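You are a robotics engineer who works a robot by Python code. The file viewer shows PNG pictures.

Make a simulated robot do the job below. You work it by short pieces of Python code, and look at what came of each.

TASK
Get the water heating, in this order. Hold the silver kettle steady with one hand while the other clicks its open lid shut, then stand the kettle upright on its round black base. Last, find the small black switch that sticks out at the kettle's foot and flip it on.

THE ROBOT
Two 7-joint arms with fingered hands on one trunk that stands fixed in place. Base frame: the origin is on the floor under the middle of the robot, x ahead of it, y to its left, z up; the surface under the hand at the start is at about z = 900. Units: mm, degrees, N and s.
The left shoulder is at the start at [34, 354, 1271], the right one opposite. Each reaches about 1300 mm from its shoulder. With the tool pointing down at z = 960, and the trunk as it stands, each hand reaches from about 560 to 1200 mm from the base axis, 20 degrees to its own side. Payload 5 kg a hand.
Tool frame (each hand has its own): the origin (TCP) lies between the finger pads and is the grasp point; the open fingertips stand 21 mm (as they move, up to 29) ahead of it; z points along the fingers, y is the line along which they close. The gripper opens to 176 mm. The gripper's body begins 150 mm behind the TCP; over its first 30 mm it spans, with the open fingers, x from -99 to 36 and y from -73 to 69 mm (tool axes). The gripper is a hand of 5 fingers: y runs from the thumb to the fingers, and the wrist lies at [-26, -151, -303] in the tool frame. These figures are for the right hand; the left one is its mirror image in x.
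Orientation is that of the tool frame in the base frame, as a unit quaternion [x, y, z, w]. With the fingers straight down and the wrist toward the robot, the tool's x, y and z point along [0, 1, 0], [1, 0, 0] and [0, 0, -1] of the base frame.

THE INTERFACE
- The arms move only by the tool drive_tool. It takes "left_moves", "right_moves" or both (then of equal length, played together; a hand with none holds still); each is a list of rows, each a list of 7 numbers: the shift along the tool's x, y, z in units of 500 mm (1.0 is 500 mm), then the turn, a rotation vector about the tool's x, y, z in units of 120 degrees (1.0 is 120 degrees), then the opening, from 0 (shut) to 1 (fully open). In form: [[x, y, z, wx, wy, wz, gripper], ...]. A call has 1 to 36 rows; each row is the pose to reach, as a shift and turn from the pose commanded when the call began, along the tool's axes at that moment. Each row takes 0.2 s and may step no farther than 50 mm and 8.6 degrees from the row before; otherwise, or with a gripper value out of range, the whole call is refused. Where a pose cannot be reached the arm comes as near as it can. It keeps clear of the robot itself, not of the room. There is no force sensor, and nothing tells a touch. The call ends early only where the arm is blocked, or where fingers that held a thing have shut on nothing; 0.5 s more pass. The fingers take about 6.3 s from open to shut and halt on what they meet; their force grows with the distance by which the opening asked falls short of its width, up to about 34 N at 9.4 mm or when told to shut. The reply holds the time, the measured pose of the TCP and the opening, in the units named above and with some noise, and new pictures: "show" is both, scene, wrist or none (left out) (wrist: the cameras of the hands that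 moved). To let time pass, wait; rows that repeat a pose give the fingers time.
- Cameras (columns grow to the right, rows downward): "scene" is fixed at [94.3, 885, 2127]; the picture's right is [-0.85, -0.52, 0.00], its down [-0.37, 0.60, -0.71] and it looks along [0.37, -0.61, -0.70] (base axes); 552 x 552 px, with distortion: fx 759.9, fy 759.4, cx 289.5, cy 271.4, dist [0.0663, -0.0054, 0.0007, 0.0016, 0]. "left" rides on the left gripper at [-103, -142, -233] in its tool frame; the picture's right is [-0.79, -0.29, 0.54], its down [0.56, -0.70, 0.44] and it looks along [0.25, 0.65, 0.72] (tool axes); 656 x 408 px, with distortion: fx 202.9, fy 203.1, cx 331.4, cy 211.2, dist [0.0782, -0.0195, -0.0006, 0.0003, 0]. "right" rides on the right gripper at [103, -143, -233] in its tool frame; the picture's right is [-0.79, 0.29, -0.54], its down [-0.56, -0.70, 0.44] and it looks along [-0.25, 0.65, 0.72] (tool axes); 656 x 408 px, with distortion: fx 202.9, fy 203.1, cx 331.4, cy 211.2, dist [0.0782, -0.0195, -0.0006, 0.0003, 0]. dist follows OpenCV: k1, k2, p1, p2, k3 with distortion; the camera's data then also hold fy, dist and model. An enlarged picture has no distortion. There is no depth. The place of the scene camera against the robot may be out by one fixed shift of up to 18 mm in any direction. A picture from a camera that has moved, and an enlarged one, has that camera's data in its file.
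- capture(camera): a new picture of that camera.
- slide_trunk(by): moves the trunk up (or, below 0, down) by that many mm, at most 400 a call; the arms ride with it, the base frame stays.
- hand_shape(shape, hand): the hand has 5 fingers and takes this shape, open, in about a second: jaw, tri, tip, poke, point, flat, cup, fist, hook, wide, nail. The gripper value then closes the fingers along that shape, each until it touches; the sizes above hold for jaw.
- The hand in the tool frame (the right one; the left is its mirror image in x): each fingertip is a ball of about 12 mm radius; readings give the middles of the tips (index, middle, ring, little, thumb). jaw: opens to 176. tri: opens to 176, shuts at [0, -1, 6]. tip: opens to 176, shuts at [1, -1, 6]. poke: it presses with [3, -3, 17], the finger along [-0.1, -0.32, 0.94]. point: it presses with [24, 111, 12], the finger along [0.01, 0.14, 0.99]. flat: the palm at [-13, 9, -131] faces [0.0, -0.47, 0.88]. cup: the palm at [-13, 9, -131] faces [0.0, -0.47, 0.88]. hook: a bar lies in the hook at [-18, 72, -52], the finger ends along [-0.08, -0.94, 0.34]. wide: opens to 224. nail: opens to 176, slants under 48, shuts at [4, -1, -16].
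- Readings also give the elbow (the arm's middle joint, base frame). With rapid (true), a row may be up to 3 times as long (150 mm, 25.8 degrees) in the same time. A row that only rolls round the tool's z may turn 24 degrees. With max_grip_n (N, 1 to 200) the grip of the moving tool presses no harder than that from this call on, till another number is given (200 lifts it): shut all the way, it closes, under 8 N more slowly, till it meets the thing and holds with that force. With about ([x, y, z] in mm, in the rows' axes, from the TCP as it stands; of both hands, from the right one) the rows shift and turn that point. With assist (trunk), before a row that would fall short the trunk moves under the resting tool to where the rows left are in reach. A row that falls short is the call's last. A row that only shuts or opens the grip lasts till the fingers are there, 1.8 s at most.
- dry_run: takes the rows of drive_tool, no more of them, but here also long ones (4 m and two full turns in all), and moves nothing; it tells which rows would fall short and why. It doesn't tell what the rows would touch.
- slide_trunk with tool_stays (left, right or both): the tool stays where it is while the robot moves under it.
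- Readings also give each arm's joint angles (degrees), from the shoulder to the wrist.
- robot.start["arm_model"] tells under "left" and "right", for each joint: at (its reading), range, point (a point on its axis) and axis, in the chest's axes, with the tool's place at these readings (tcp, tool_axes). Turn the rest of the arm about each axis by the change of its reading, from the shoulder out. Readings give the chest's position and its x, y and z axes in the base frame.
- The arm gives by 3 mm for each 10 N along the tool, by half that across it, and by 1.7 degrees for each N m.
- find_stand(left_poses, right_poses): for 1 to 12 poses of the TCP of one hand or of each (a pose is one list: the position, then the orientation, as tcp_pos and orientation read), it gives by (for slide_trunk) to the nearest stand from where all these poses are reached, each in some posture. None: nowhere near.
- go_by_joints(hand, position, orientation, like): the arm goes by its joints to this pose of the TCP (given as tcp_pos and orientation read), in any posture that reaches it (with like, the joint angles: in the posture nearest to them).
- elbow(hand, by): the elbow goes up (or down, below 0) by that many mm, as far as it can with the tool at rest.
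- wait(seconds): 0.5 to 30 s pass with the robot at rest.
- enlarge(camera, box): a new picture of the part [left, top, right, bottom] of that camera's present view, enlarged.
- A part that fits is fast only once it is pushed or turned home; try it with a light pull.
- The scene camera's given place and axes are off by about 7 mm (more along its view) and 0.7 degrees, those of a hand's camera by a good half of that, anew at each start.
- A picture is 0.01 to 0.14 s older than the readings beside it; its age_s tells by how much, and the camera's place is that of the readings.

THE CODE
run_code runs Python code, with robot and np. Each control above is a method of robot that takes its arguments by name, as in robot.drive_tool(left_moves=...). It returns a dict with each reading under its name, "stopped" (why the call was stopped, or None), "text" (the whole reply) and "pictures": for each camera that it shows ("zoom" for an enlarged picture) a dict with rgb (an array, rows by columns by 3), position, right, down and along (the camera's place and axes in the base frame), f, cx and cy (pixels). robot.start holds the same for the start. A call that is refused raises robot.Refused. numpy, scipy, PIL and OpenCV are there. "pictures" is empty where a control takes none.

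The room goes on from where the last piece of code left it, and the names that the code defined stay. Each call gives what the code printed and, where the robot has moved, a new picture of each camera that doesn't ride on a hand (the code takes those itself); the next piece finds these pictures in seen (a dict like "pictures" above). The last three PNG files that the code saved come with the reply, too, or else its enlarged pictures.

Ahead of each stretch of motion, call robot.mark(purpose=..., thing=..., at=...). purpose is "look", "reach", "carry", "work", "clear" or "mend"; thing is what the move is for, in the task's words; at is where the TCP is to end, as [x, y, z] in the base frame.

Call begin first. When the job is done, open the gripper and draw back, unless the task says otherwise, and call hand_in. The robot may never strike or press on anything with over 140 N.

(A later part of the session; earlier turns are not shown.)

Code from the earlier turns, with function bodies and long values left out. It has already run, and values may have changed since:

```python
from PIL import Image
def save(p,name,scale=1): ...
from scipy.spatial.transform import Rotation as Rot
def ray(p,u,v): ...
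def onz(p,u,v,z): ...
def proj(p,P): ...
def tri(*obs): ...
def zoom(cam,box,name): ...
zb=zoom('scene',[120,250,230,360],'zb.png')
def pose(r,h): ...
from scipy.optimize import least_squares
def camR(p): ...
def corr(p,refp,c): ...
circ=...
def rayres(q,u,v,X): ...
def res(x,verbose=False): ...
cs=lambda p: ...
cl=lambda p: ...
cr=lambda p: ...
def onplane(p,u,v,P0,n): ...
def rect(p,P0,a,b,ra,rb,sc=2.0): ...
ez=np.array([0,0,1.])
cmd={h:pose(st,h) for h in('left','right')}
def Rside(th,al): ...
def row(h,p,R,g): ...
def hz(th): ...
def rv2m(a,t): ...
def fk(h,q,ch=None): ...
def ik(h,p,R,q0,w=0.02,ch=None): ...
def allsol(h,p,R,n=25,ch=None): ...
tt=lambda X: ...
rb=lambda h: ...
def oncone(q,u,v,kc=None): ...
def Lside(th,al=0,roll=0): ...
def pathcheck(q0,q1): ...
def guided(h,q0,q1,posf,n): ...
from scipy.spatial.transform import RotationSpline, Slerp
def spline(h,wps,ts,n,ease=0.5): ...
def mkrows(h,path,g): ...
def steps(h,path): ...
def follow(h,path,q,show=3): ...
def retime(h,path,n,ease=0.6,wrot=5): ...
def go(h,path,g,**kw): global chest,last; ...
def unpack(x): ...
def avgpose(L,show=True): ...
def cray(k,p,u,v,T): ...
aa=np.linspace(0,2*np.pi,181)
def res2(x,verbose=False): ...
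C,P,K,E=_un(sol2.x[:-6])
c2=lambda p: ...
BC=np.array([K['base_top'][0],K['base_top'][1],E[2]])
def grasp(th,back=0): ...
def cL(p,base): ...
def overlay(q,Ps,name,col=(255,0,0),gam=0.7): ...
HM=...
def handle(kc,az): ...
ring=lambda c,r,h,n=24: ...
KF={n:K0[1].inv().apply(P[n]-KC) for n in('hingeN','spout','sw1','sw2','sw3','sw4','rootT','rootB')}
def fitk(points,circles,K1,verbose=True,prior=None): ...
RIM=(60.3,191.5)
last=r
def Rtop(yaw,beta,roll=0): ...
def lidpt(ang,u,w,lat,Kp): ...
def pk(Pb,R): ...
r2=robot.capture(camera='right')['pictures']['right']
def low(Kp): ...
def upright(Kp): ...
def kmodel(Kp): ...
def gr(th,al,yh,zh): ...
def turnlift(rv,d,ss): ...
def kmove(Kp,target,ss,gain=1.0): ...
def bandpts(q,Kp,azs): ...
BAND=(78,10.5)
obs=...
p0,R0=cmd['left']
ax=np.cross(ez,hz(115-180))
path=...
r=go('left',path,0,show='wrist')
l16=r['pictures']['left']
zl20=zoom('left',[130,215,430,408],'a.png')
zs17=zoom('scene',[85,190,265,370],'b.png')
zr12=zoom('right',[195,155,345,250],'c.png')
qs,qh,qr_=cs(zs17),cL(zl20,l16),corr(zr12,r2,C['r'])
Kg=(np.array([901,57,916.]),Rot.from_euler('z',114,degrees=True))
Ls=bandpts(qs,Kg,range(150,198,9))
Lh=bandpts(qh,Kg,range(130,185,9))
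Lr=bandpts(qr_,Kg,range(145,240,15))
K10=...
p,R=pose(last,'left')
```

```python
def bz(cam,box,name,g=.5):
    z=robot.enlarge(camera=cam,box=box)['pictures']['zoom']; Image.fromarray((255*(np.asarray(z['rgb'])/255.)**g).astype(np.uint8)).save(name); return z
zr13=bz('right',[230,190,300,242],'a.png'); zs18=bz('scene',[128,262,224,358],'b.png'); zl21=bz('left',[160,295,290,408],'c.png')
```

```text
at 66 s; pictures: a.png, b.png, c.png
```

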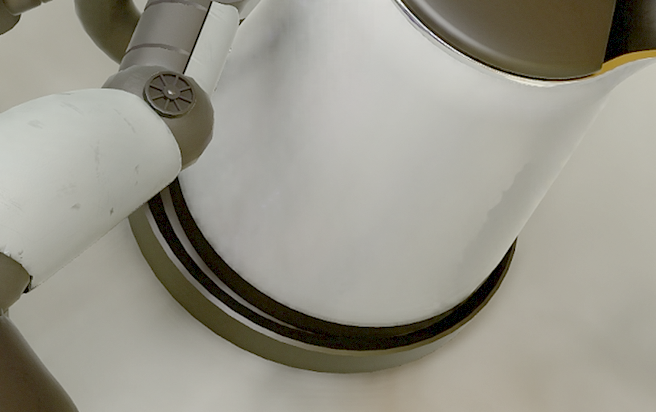

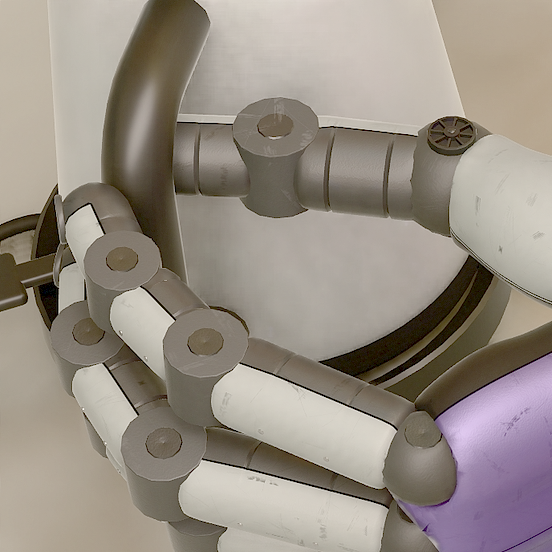

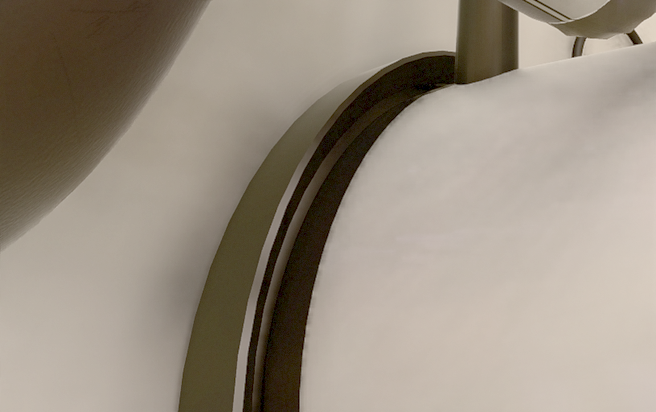

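```python
qr_,qs,qh=corr(zr13,r2,C['r']),cs(zs18),cL(zl21,l16)
O=[('r',qr_,'top',[(143,210),(165,256),(205,297),(260,331),(320,351),(380,355),(440,338),(490,300),(513,258)]),
   ('r',qr_,'bot',[(130,225),(160,286),(210,331),(270,361),(340,373),(400,365)]),
   ('r',qr_,'in',[(161,198),(180,240),(215,280),(260,311),(300,329)]),
   ('r',qr_,'foot',[(168,192),(187,236),(221,276),(265,308)]),
   ('r',qr_,'band',[(180,185),(200,230),(235,273),(280,304),(330,323),(380,327),(430,319),(470,298)]),
   ('h',qh,'top',[(233,400),(243,320),(266,235),(300,160),(350,95),(400,59),(440,51)]),
   ('h',qh,'bot',[(179,400),(193,320),(225,230),(270,150)]),
   ('h',qh,'in',[(252,400),(260,325),(282,245),(312,180),(360,122)]),
   ('h',qh,'foot',[(263,400),(271,325),(293,245),(322,183),(365,128),(400,97)]),
   ('h',qh,'band',[(300,400),(307,325),(327,240),(356,170),(392,121),(425,93)]),
   ('s',qs,'top',[(390,387),(440,357),(480,312),(496,278),(32,280),(40,320),(38,225)]),
   ('s',qs,'in',[(375,382),(420,349),(460,303)]),
   ('s',qs,'foot',[(362,375),(410,346),(455,301)]),
   ('s',qs,'band',[(325,360),(375,342),(425,308),(463,262)])]
RR_=[(k,n,*ray(q,u,v)) for k,q,n,L in O for u,v in L]
def f(x):
    dx,dy,dz,tx,ty,rin,hin,rf,rbn,hb=x[:10]; sh=dict(zip('rhs',x[10:19].reshape(3,3))); Rk=Rot.from_rotvec(np.radians([-ty,tx,0])).as_matrix(); out=[]
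    for k,n,o,d in RR_:
        r,h,kk={'top':(90.5,21.2,0),'bot':(90.6,0,0),'in':(rin,hin,0),'foot':(rf,0,1),'band':(rbn,hb,1)}[n]
        R=Rk if kk else np.eye(3); t=BC+[0,0,3]+sh[k]+(np.array([dx,dy,dz]) if kk else 0)
        W=np.c_[r*np.cos(aa),r*np.sin(aa),h+0*aa]@R.T+t; i=np.argmin(np.linalg.norm(np.cross(W-o,d),axis=1)); nn=np.cross(R@[-np.sin(aa[i]),np.cos(aa[i]),0],d); out.append((W[i]-o)@nn/np.linalg.norm(nn)/.5)
    return np.r_[out,x[10:]/4,(rin-79.3)/1,(hin-15.4)/1.5,(rf-78)/2,(rbn-rf)/.7,(hb-11)/2,tx/.7,ty/.7]
s=least_squares(f,np.r_[0,0,16,0,0,79.3,15.4,78,78,11,np.zeros(9)],loss='soft_l1'); print(s.x); print(s.fun)
```

```text
[ 2.2 -3.2 18.9 -0.  -0.6 78.5 14.2 80.7 80.6 13.1 -2.5  0.   0.7  0.2
  9.  -0.4  1.4  0.3 -6.2]
[ 0.1  2.   0.6 -0.5 -0.2  0.7 -0.   0.5  0.3 -1.7  0.7 -0.3 -0.5 -0.8
 -0.3  0.8  0.3 -1.  -1.4  0.2  0.6 -0.1 -1.8 -2.5 -0.6  0.3  1.6  1.6
  1.7  0.1  0.1 -0.1  0.4  0.6  0.6  0.5 -0.4  0.5  0.3 -1.4 -0.9 -1.4
 -0.8  0.4  0.6  0.2 -0.  -1.7 -0.2  0.8  1.1  0.8 -0.5  1.9 -0.5 -0.4
 -0.2  0.4 -0.5 -0.4  0.1  1.6  0.5 -1.2 -1.5  0.4 -0.7  1.5 -0.7 -0.2
  1.1 -0.5 -1.1 -1.   0.1 -0.3 -0.3 -0.6  0.   0.2  0.1  2.2 -0.1  0.4
  0.1 -1.6 -0.8 -0.8  1.3 -0.1  1.  -0.  -0.8]
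at 66 s; pictures: none, as the robot has not moved
```

```python
p0,R0=cmd['left']
path=[(p0+np.array([-2.8,4.8,0.5])*s,Rot.from_rotvec(ax*np.radians(0.8*s))*R0) for s in(.3,.7,1)]
robot.mark(purpose='carry',thing='silver kettle',at=[round(a) for a in path[-1][0]])
r=go('left',path,0,show='wrist'); l17=r['pictures']['left']
zr14=bz('right',[230,190,300,242],'a.png'); zs19=bz('scene',[128,262,224,358],'b.png'); zl22=bz('left',[160,295,290,408],'c.png')
```

```text
stopped None clock 66.5 tcp [ 847.6  174.5 1067. ] err [-2.3 -1.5  5.6] [-1.3 -1.3 -0.1] open 22.8 
 q [23.9, 0.9, -51.3, 77.1, 105.0, 91.9, 9.1] elbow [245.3, 334.8, 1043.3] 
 tips [[-10.0, 17.9, 5.1], [18.7, 21.8, 5.9], [47.8, 26.2, -0.3], [74.8, 31.3, -21.4], [3.8, -22.0, 4.0]]
at 67 s; pictures: scene, a.png, b.png, c.png
```

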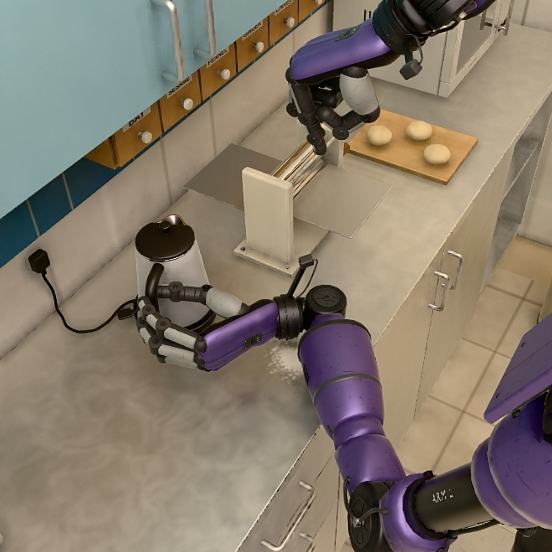

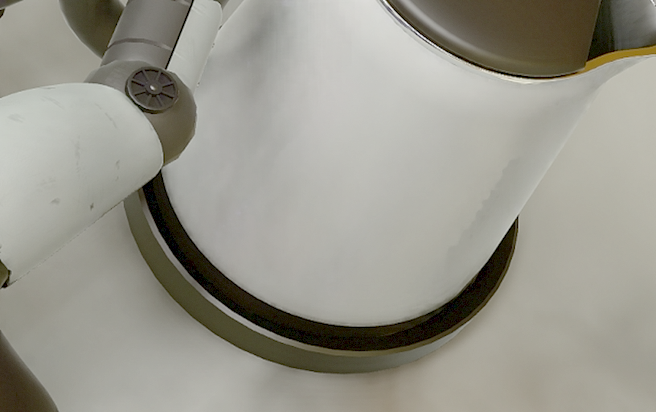

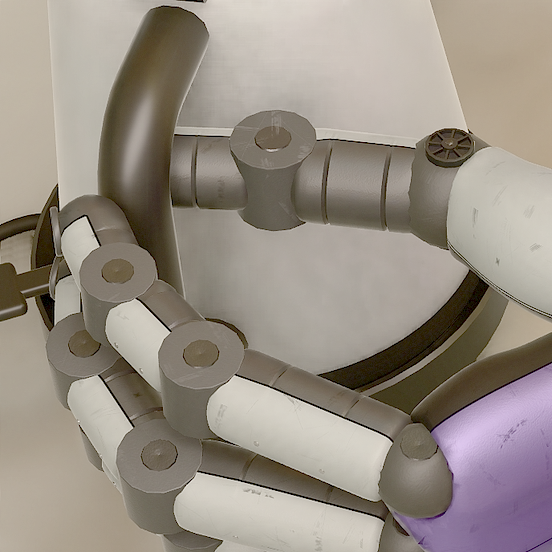

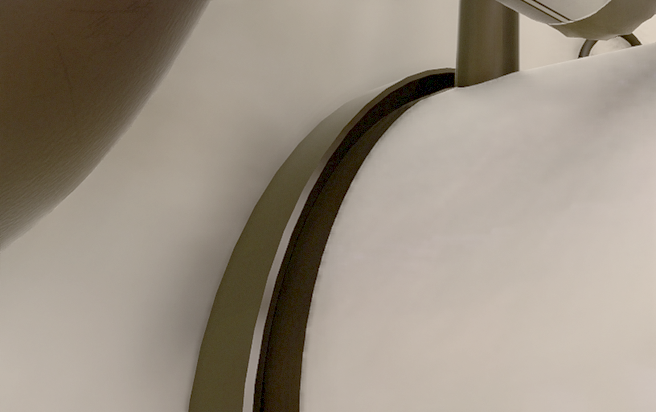

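```python
K11=(np.array([900,59,914.5]),Rot.from_euler('z',115,degrees=True))
SW=K11[0]+K11[1].apply((KF['sw1']+KF['sw2']+KF['sw3']+KF['sw4'])/4); print(SW)
p0,R0=cmd['left']; BL=np.array([-3.6,-0.7,5.1])
RS=Rtop(-70,28); HOV=SW+np.array([-5,45,75])
rel=[(p0+ez*1,R0)]*3
mid=Slerp([0,1],Rot.concatenate([R0,RS]))
wps=[(p0+R0.apply([0,1,-22])+ez*1,R0),(p0+R0.apply([0,8,-48])+ez*6,mid(0.02)),(np.array([795,250,1085.]),mid(0.25)),(np.array([880,280,1070.]),mid(0.68)),(HOV,RS)]
path=retime('left',spline('left',wps,[.5,1.1,2.8,5.2,7.5],200,0),26)
print(steps('left',path),robot.dry_run(left_moves=mkrows('left',rel+path+[(SW,RS)],.19))['text'].split('\n')[0])
HPj=np.array([[-11,29,6,13],[19,29,7,13],[48,29,0,13],[75,33,-21,13],[0,-30,5,14],[0,-42,-30,18],[0,-58,-85,24],[-11,55,-58,16],[19,72,-55,16],[-11,55,-125,18],[80,50,-130,18],[-103,-142,-233,22],[26,-175,-309,65],[26,-110,-225,50]],float)
def kclear(P,R,HPx=HPj):
    W=P+R.apply(HPx[:,:3]); L=K11[1].inv().apply(W-K11[0]); rr=np.hypot(L[:,0],L[:,1])
    db=np.hypot(np.maximum(rr-rb(np.clip(L[:,2],0,200)),0),np.maximum(L[:,2]-215,0))-HPx[:,3]
    Hh=np.c_[HM[:,0],0*HM[:,0],HM[:,1]]; dh=np.linalg.norm(L[:,None]-Hh[None],axis=2).min(1)-11.5-HPx[:,3]
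    return np.array([db.min(),dh.min(),(W[:,2]-HPx[:,3]).min()-900])
for P_,R_ in path[::2]+[(SW+ez*8,RS)]: print(P_,kclear(P_,R_),P_+R_.apply([26,-175,-309]))
```

```text
[967.9 147.5 932. ]
(np.float64(19.5), np.float64(8.3)) every row is in reach
[ 834.3  174.7 1059.7] [25.   1.7 41.3] [ 549.7  -33.  1008.5]
[ 800.9  180.8 1061. ] [51.5 19.8 33.3] [507.4 -10.8 998.3]
[ 797.1  205.7 1070.7] [74.9 21.7 17.8] [484.8  59.1 982.8]
[ 795.4  233.6 1080.9] [101.5  36.2   6.6] [467.5 148.3 971.6]
[ 795.7  253.1 1084.9] [122.1  53.2  -0.8] [460.8 246.6 964.2]
[ 809.6  264.3 1083.1] [130.4  58.6   3.7] [482.  344.1 968.7]
[ 833.2  272.8 1079.6] [134.8  63.7  25.8] [528.2 433.7 990.8]
[ 860.1  278.4 1074.7] [137.8  73.4  63.3] [ 590.8  506.6 1028.3]
[ 885.3  279.5 1068.3] [128.6  80.8 110.7] [ 660.4  555.5 1075.7]
[ 908.   267.6 1056.2] [109.6  76.  116.9] [ 729.1  568.6 1120.4]
[ 928.4  245.7 1040.5] [ 84.5  73.8 103.1] [ 789.7  553.1 1154.8]
[ 945.4  221.4 1024.7] [60.7 76.3 89.6] [ 838.1  524.1 1178.4]
[ 958.3  200.4 1011.8] [43.1 74.1 78.6] [ 872.8  494.7 1193.1]
[967.9 147.5 940. ] [-1.4 60.9  7.5] [ 889.9  437.9 1130.6]
at 67 s; pictures: scene
```

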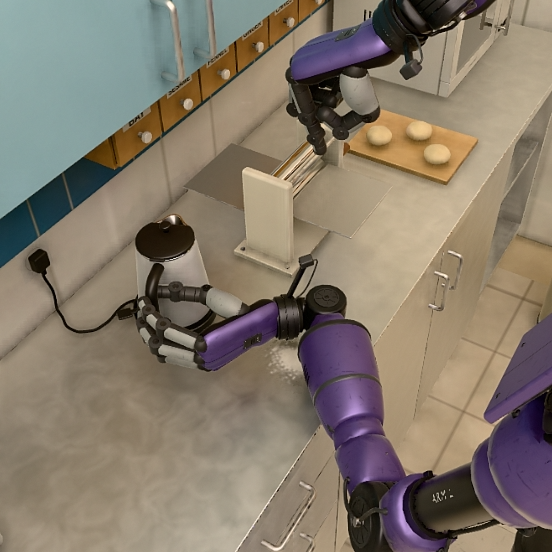

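```python
R3=Lside(-10,6); m1=Slerp([0,1],Rot.concatenate([R0,R3])); m2=Slerp([0,1],Rot.concatenate([R3,RS]))
rel=[(p0+ez*a,R0) for a in(1,2,2)]
wps=[(p0+R0.apply([0,1,-22])+ez*4,R0),(p0+R0.apply([0,8,-48])+ez*12,m1(0.15)),(np.array([797,250,1090.]),R3),(np.array([880,275,1072.]),m2(0.55)),(HOV,RS)]
path=retime('left',spline('left',wps,[.5,1.1,2.8,5.2,7.5],200,0),26)
for P_,R_ in path[::3]: print(P_,kclear(P_,R_),P_+R_.apply([26,-175,-309]))
t=robot.dry_run(left_moves=mkrows('left',rel+path+[(SW,RS)],.19))['text'].split('\n')[0]; print(steps('left',path),t)
if t.startswith('every') and min(kclear(*a)[2] for a in path)>35 and steps('left',path)[1]<8.55:
    robot.mark(purpose='clear',thing='silver kettle',at=[round(a) for a in wps[1][0]])
    r=go('left',rel,[0.12,0.18,0.22])
    zr15=bz('right',[195,155,345,250],'a.png')
```

```text
[ 833.5  174.7 1062.1] [25.7  2.1 43.8] [ 548.8  -33.  1010.9]
[ 798.9  199.5 1075.3] [68.8 18.3 72.2] [ 489.9   24.3 1050.5]
[ 798.9  254.4 1089.7] [118.4  48.8 105.5] [ 456.4  157.  1090.6]
[ 823.2  266.4 1085.5] [123.1  50.5  88.6] [ 468.9  282.3 1053.6]
[ 853.6  272.8 1079.2] [127.   57.4  81.9] [ 525.3  406.8 1046.9]
[ 885.1  274.6 1070.1] [129.7  73.3 113.4] [ 616.4  508.  1078.4]
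[ 915.   256.8 1051.9] [100.7  76.9 113.7] [ 721.1  546.2 1125.5]
[ 940.5  226.3 1029.6] [66.6 78.4 93.7] [ 811.1  528.6 1166.1]
[ 958.8  198.9 1011.2] [42.2 74.6 78. ] [ 872.   492.9 1192.3]
(np.float64(22.9), np.float64(8.9)) every row is in reach
at 67 s; pictures: scene
```

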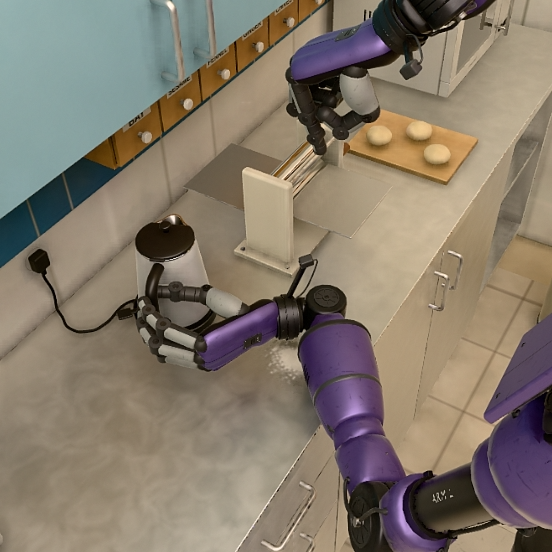

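```python
path=[(p0+ez*a,R0) for a in(0.5,1,1)]+[(p0+R0.apply([0,y,-b])+ez*u,R0) for y,b,u in[(0,4,1),(1,13,2),(2,26,4),(5,40,8),(9,50,12)]]
robot.mark(purpose='clear',thing='silver kettle',at=[round(a) for a in path[-1][0]])
r=go('left',path,[.12,.18,.22]+[.22]*5,show='wrist'); l18=r['pictures']['left']
zr15=bz('right',[195,155,345,250],'a.png'); zs20=bz('scene',[85,190,265,370],'b.png'); zs21=bz('scene',[100,265,192,357],'c.png')
```

```text
stopped None clock 69.6 tcp [ 796.8  178.7 1069.8] err [-3.  -1.   3.7] [-0.3  0.1 -0. ] open 36.4 
 q [19.4, 3.2, -52.3, 85.0, 103.2, 94.3, 4.5] elbow [204.7, 352.3, 1025.4] 
 tips [[-9.7, 30.7, 6.6], [18.8, 30.5, 7.8], [48.1, 32.9, 0.9], [73.6, 36.1, -21.4], [-0.1, -32.4, 5.4]]
at 70 s; pictures: scene, a.png, b.png, c.png
```

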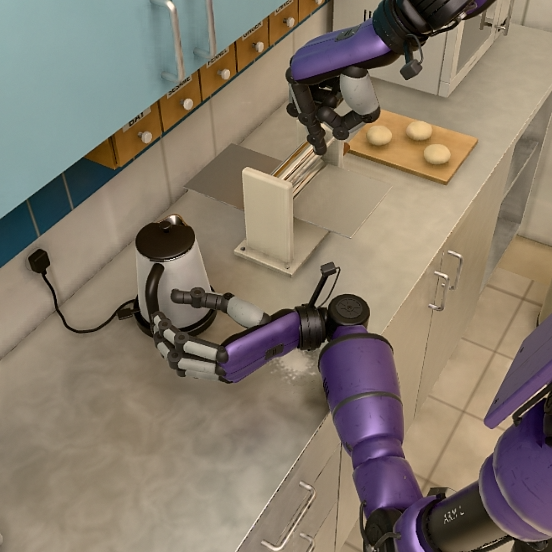

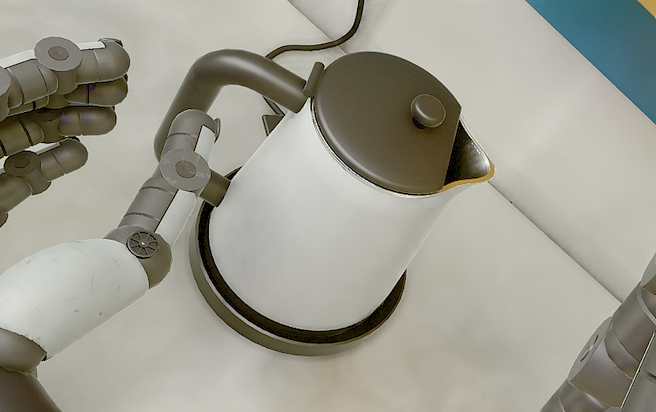

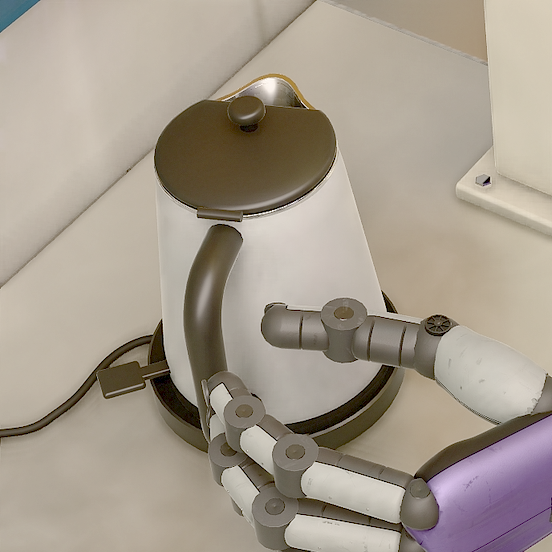

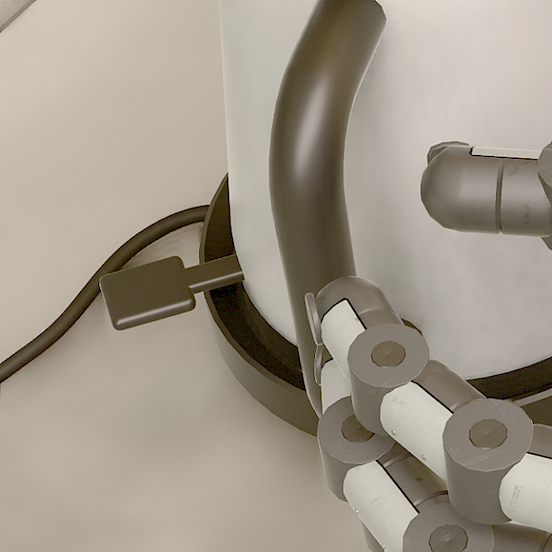

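```python
robot.mark(purpose='reach',thing="small black switch",at=[round(a) for a in SW+ez*20])
r=robot.hand_shape(shape='poke',hand='left'); print(r['left_fingertips'])
HOV=SW+np.array([0,30,58])
wps=[(np.array([800,248,1090.]),R3),(np.array([882,272,1068.]),m2(0.55)),(HOV,RS)]
path=retime('left',spline('left',wps,[1.7,4.1,6.4],200,0),26)
t=robot.dry_run(left_moves=mkrows('left',path+[(SW,RS)],1))['text'].split('\n')[0]; print(steps('left',path),t,np.min([kclear(*a) for a in path],0))
if t.startswith('every') and steps('left',path)[1]<8.55:
    r=go('left',path,1,show='wrist'); l19=r['pictures']['left']; save(l19,'a.png',1.5)
    zs22=bz('scene',[60,220,230,390],'b.png',.7)
    u,v=proj(cL(l19,l19),SW)[0]; print(u,v); zl23=bz('left',[int(u-60),int(v-45),int(u+80),int(v+45)],'c.png',.7)
```

```text
[[-4.0, 5.3, 7.6], [16.1, -7.3, -74.5], [43.9, -12.1, -90.9], [67.5, -15.4, -98.4], [-15.4, 0.2, -69.5]]
(np.float64(16.6), np.float64(8.6)) every row is in reach [25.8 16.2 56.3]
at 71 s; pictures: scene
```

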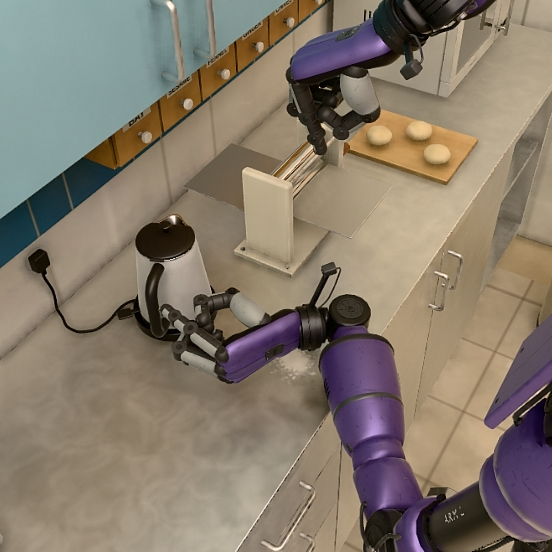

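```python
path=retime('left',spline('left',wps,[1.7,4.1,6.4],200,0),28)
t=robot.dry_run(left_moves=mkrows('left',path+[(SW,RS)],1))['text'].split('\n')[0]; print(steps('left',path),t)
if t.startswith('every') and steps('left',path)[1]<8.55:
    r=go('left',path,1,show='wrist'); l19=r['pictures']['left']; save(l19,'a.png',1.5)
    zs22=bz('scene',[60,220,230,390],'b.png',.7)
    u,v=proj(cL(l19,l19),SW)[0]; print(u,v); zl23=bz('left',[int(u-60),int(v-45),int(u+80),int(v+45)],'c.png',.7)
```

```text
(np.float64(15.5), np.float64(8.0)) every row is in reach
stopped None clock 77.8 tcp [964.2 175.9 993.7] err [-3.7 -1.6  3.7] [-0.4  0.   0. ] open 0.0 
 q [81.3, 26.0, -116.6, 46.5, 7.7, 46.0, 74.0] elbow [474.1, 542.8, 1405.5] 
 tips [[-3.7, 1.6, 6.4], [15.5, -7.1, -81.4], [43.9, -13.2, -97.2], [64.7, -15.0, -107.8], [-10.0, -5.2, -71.2]]
358.55943950682325 265.84971555053835
at 78 s; pictures: scene, a.png, b.png, c.png
```

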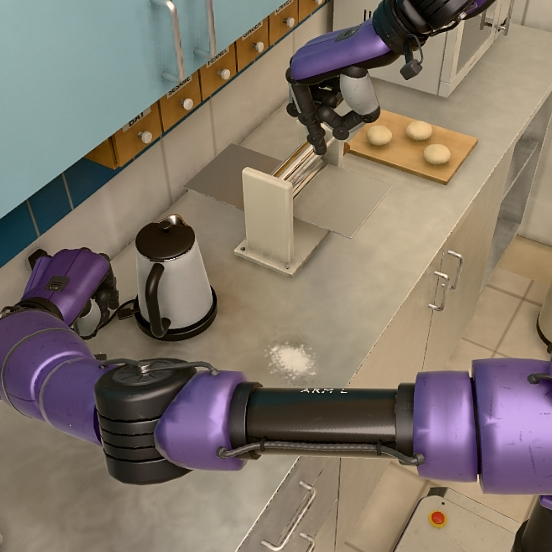

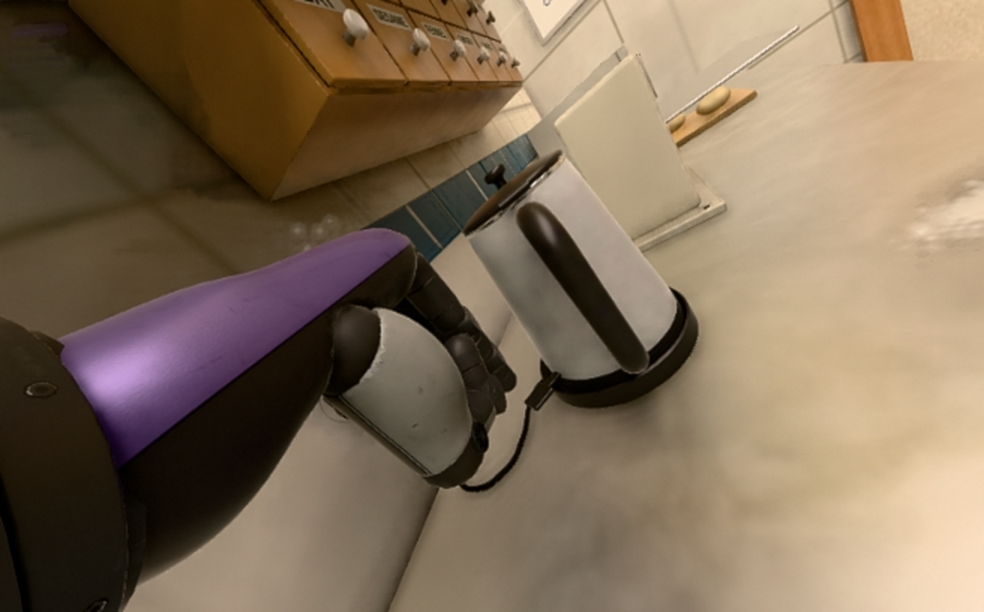

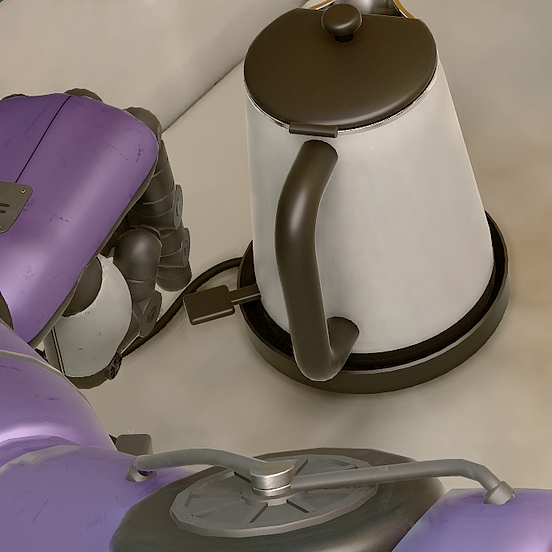

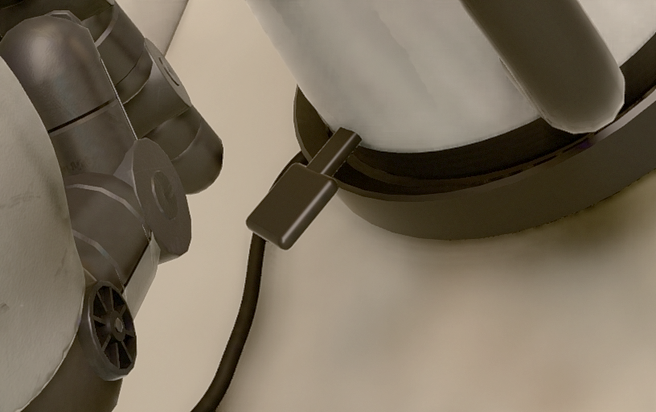

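```python
zl24=bz('left',[335,238,395,278],'a.png',.6)
qs,qh=cs(zs21),cL(zl23,l19)
S={}
for n,a,b in[('o1',(102,278),(248,219)),('o2',(115,322),(283,244)),('i1',(181,258),(296,164)),('i2',(193,297),(333,182)),('r1',(235,254),(340,127)),('r2',(242,272),(357,134))]:
    S[n],e=tri((qs,*a),(qh,*b)); print(n,S[n],e,np.hypot(*(S[n]-K11[0])[:2]).round(1))
p,R=pose(last,'left'); tb=p+R.apply(last['left_fingertips'][0]); print(tb,tri((cs(zs22),172,273),(qh,190,163)))
```

```text
o1 [980.6 152.2 938.4] [0.8, 0.8] 123.2
o2 [966.1 163.4 933.8] [0.8, 0.8] 123.6
i1 [965.1 129.3 936.2] [0.1, 0.1] 95.8
i2 [950.9 139.5 932.5] [0.8, 0.8] 95.2
r1 [947.3 119.4 938.3] [0.7, 0.7] 76.7
r2 [940.7 123.9 936.6] [0.8, 0.8] 76.6
[962.2 170.4 988.8] (array([969.6, 166.3, 980.1]), [0.6, 0.6])
at 78 s; pictures: a.png
```

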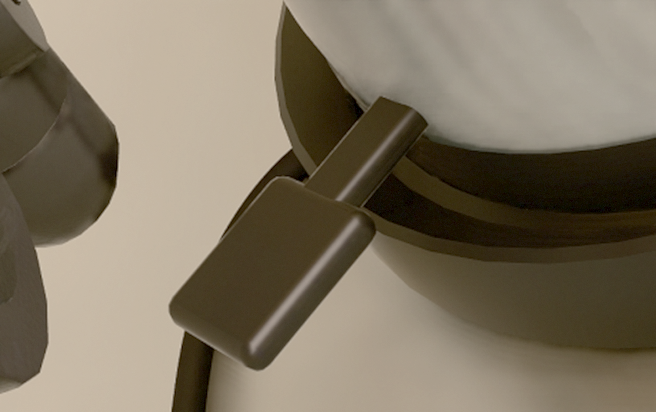

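```python
print(proj(cs(zs22),tb),proj(qh,tb))
PS=np.array([966.0,149.0,938.]); BL=np.array([-3.6,0.5,5.8]); bias=np.array([2.5,1.5,-3.3])
def tipat(X): return X+bias-RS.apply(BL),RS
path=retime('left',spline('left',[tipat(PS+[0,5,32]),tipat(PS+ez*15)],[2,3],60,0),6,0.5)+[tipat(PS+ez*(12-d)) for d in(1.5,6,10)]
print(steps('left',path))
robot.mark(purpose='work',thing="small black switch",at=[round(a) for a in path[-1][0]])
r=go('left',path,1,show='wrist'); l20=r['pictures']['left']
p,R=pose(last,'left'); tb=p+R.apply(last['left_fingertips'][0]); print(tb)
zs23=bz('scene',[60,220,230,390],'a.png',.7); zl25=bz('left',[300,215,430,297],'b.png',.6); zr16=bz('right',[180,140,345,250],'c.png',.7)
```

```text
[[175.2 272.2]] [[186.3 148.9]]
(np.float64(9.0), np.float64(0.0))
stopped None clock 80.1 tcp [969.7 154.2 948. ] err [-1.1 -0.5  6.4] [-0.6 -0.  -0.1] open 0.0 
 q [76.6, 21.5, -114.7, 39.1, 7.8, 47.7, 72.1] elbow [479.9, 508.1, 1365.7] 
 tips [[-4.1, 0.9, 5.3], [15.5, -7.1, -81.4], [43.9, -13.2, -97.2], [64.7, -15.0, -107.8], [-10.0, -5.2, -71.2]]
[967.  149.7 943.8]
at 80 s; pictures: scene, a.png, b.png, c.png
```

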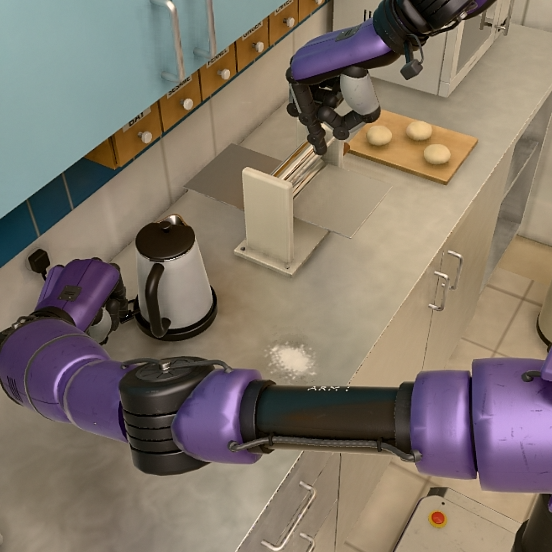

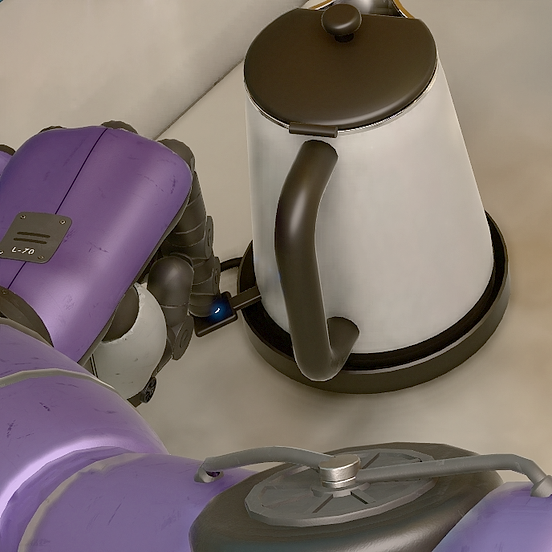

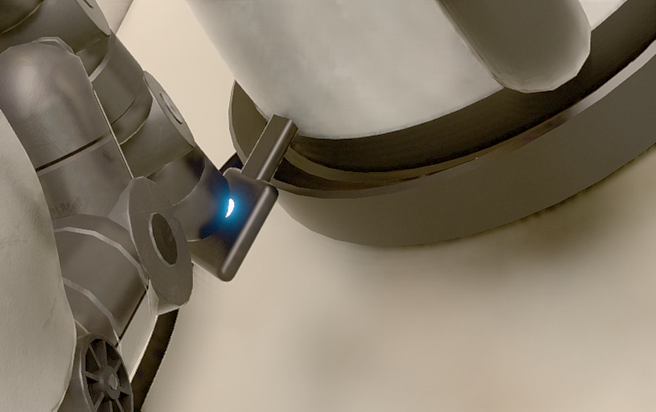

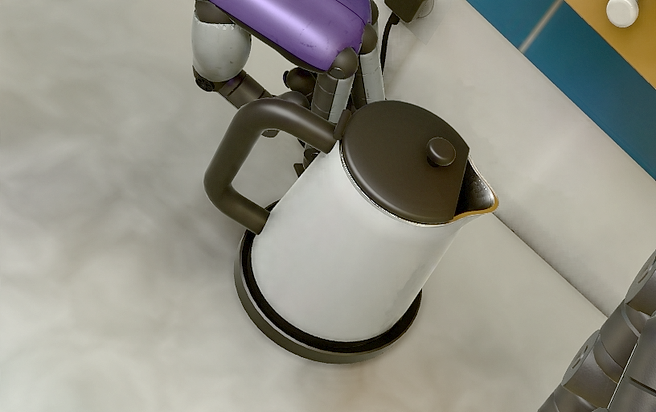

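```python
p0,R0=cmd['left']; END=np.array([860,340,1090.])
path=retime('left',spline('left',[(p0+[-1,8,35],RS),(END,RS)],[1,6],100,0),11,0.8)
t=robot.dry_run(left_moves=mkrows('left',path,1))['text'].split('\n')[0]; print(steps('left',path),t)
robot.mark(purpose='clear',thing="small black switch",at=[round(a) for a in END])
r=go('left',path,1,show='wrist'); l21=r['pictures']['left']
u,v=proj(cL(l21,l21),K11[0]+ez*95)[0]
zl26=bz('left',[int(u-95),int(v-70),int(u+95),int(v+70)],'a.png',.75); zs24=bz('scene',[85,190,255,360],'b.png',.75)
save(robot.capture(camera='right')['pictures']['right'],'c.png',1.5)
```

```text
(np.float64(35.9), np.float64(0.0)) every row is in reach
stopped None clock 82.8 tcp [ 858.5  340.3 1094.1] err [-1.5  0.3  4.1] [-0.4 -0.4  0.3] open 0.0 
 q [94.3, 50.2, -121.5, 73.7, 2.7, 44.4, 75.4] elbow [362.9, 717.6, 1498.5] 
 tips [[-4.1, 0.8, 5.8], [15.5, -7.1, -81.4], [43.9, -13.2, -97.2], [64.7, -15.0, -107.8], [-10.0, -5.2, -71.2]]
at 83 s; pictures: scene, a.png, b.png, c.png
```

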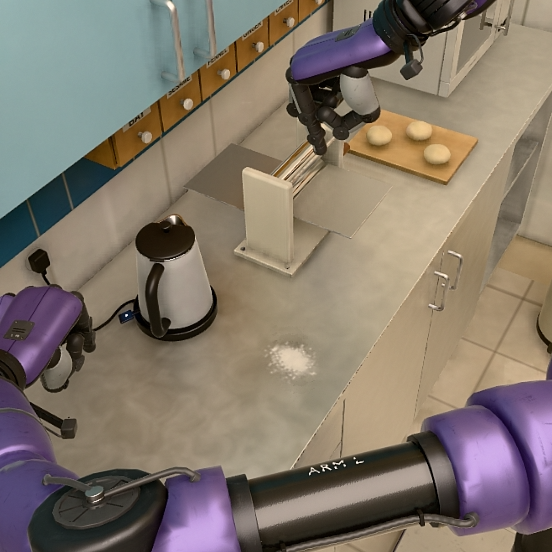

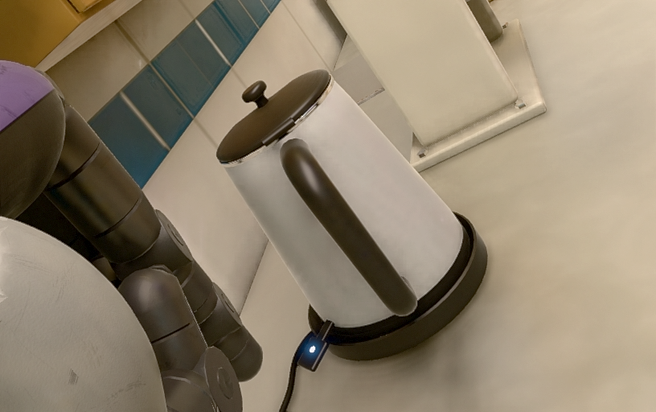

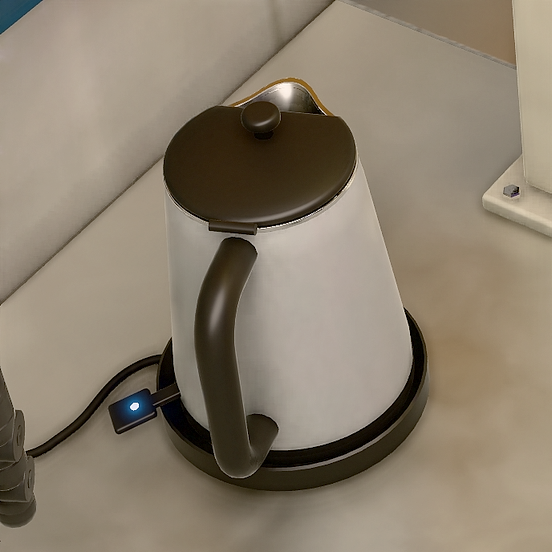

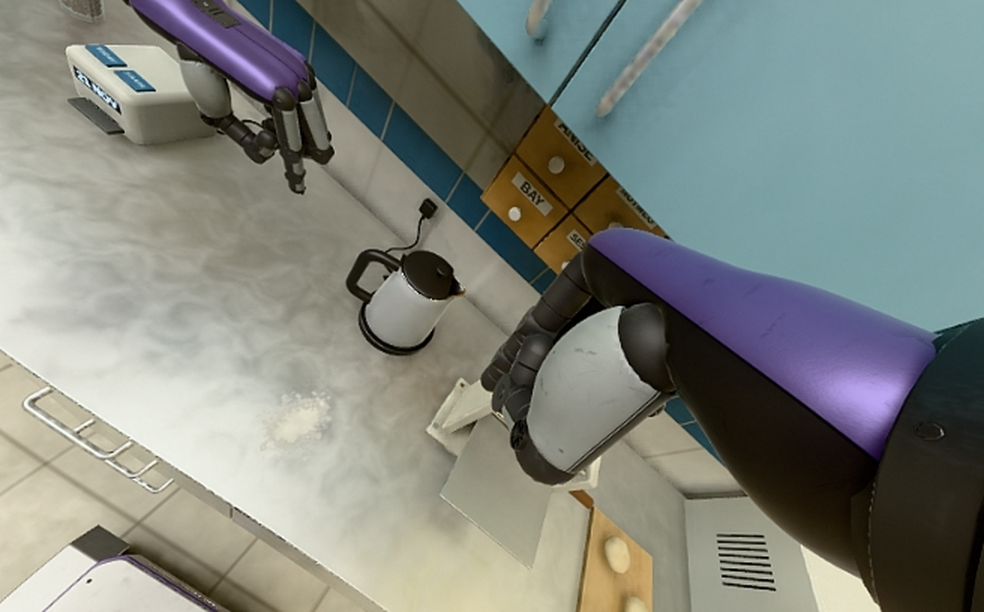

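```python
robot.mark(purpose='clear',thing="silver kettle",at=[round(a) for a in END])
robot.hand_shape(shape='jaw',hand='left'); r=robot.hand_shape(shape='jaw',hand='right'); print(r['clock'],r['left_opening'],r['right_opening'])
z=bz('scene',[85,190,255,360],'a.png',.75)
```

```text
84.7 175.4 165.9
at 85 s; pictures: scene, a.png
```

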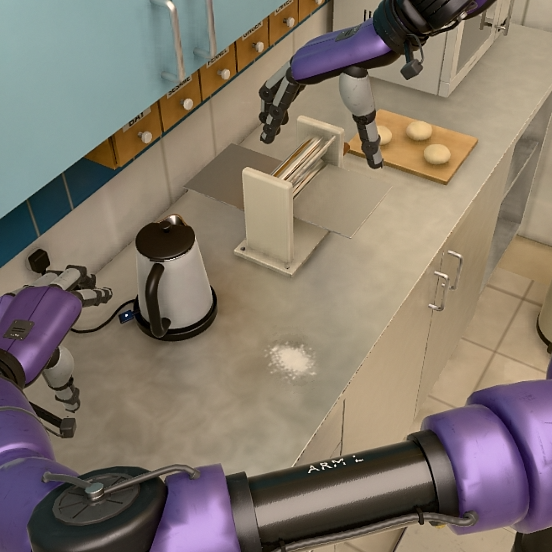

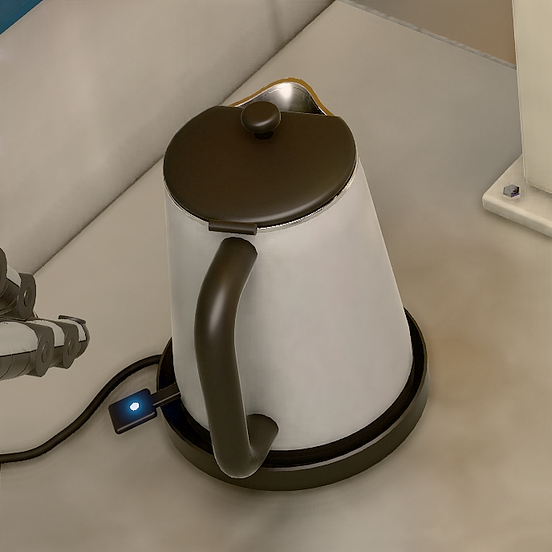

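Request:
hand_in()

```text
Handed in.
```

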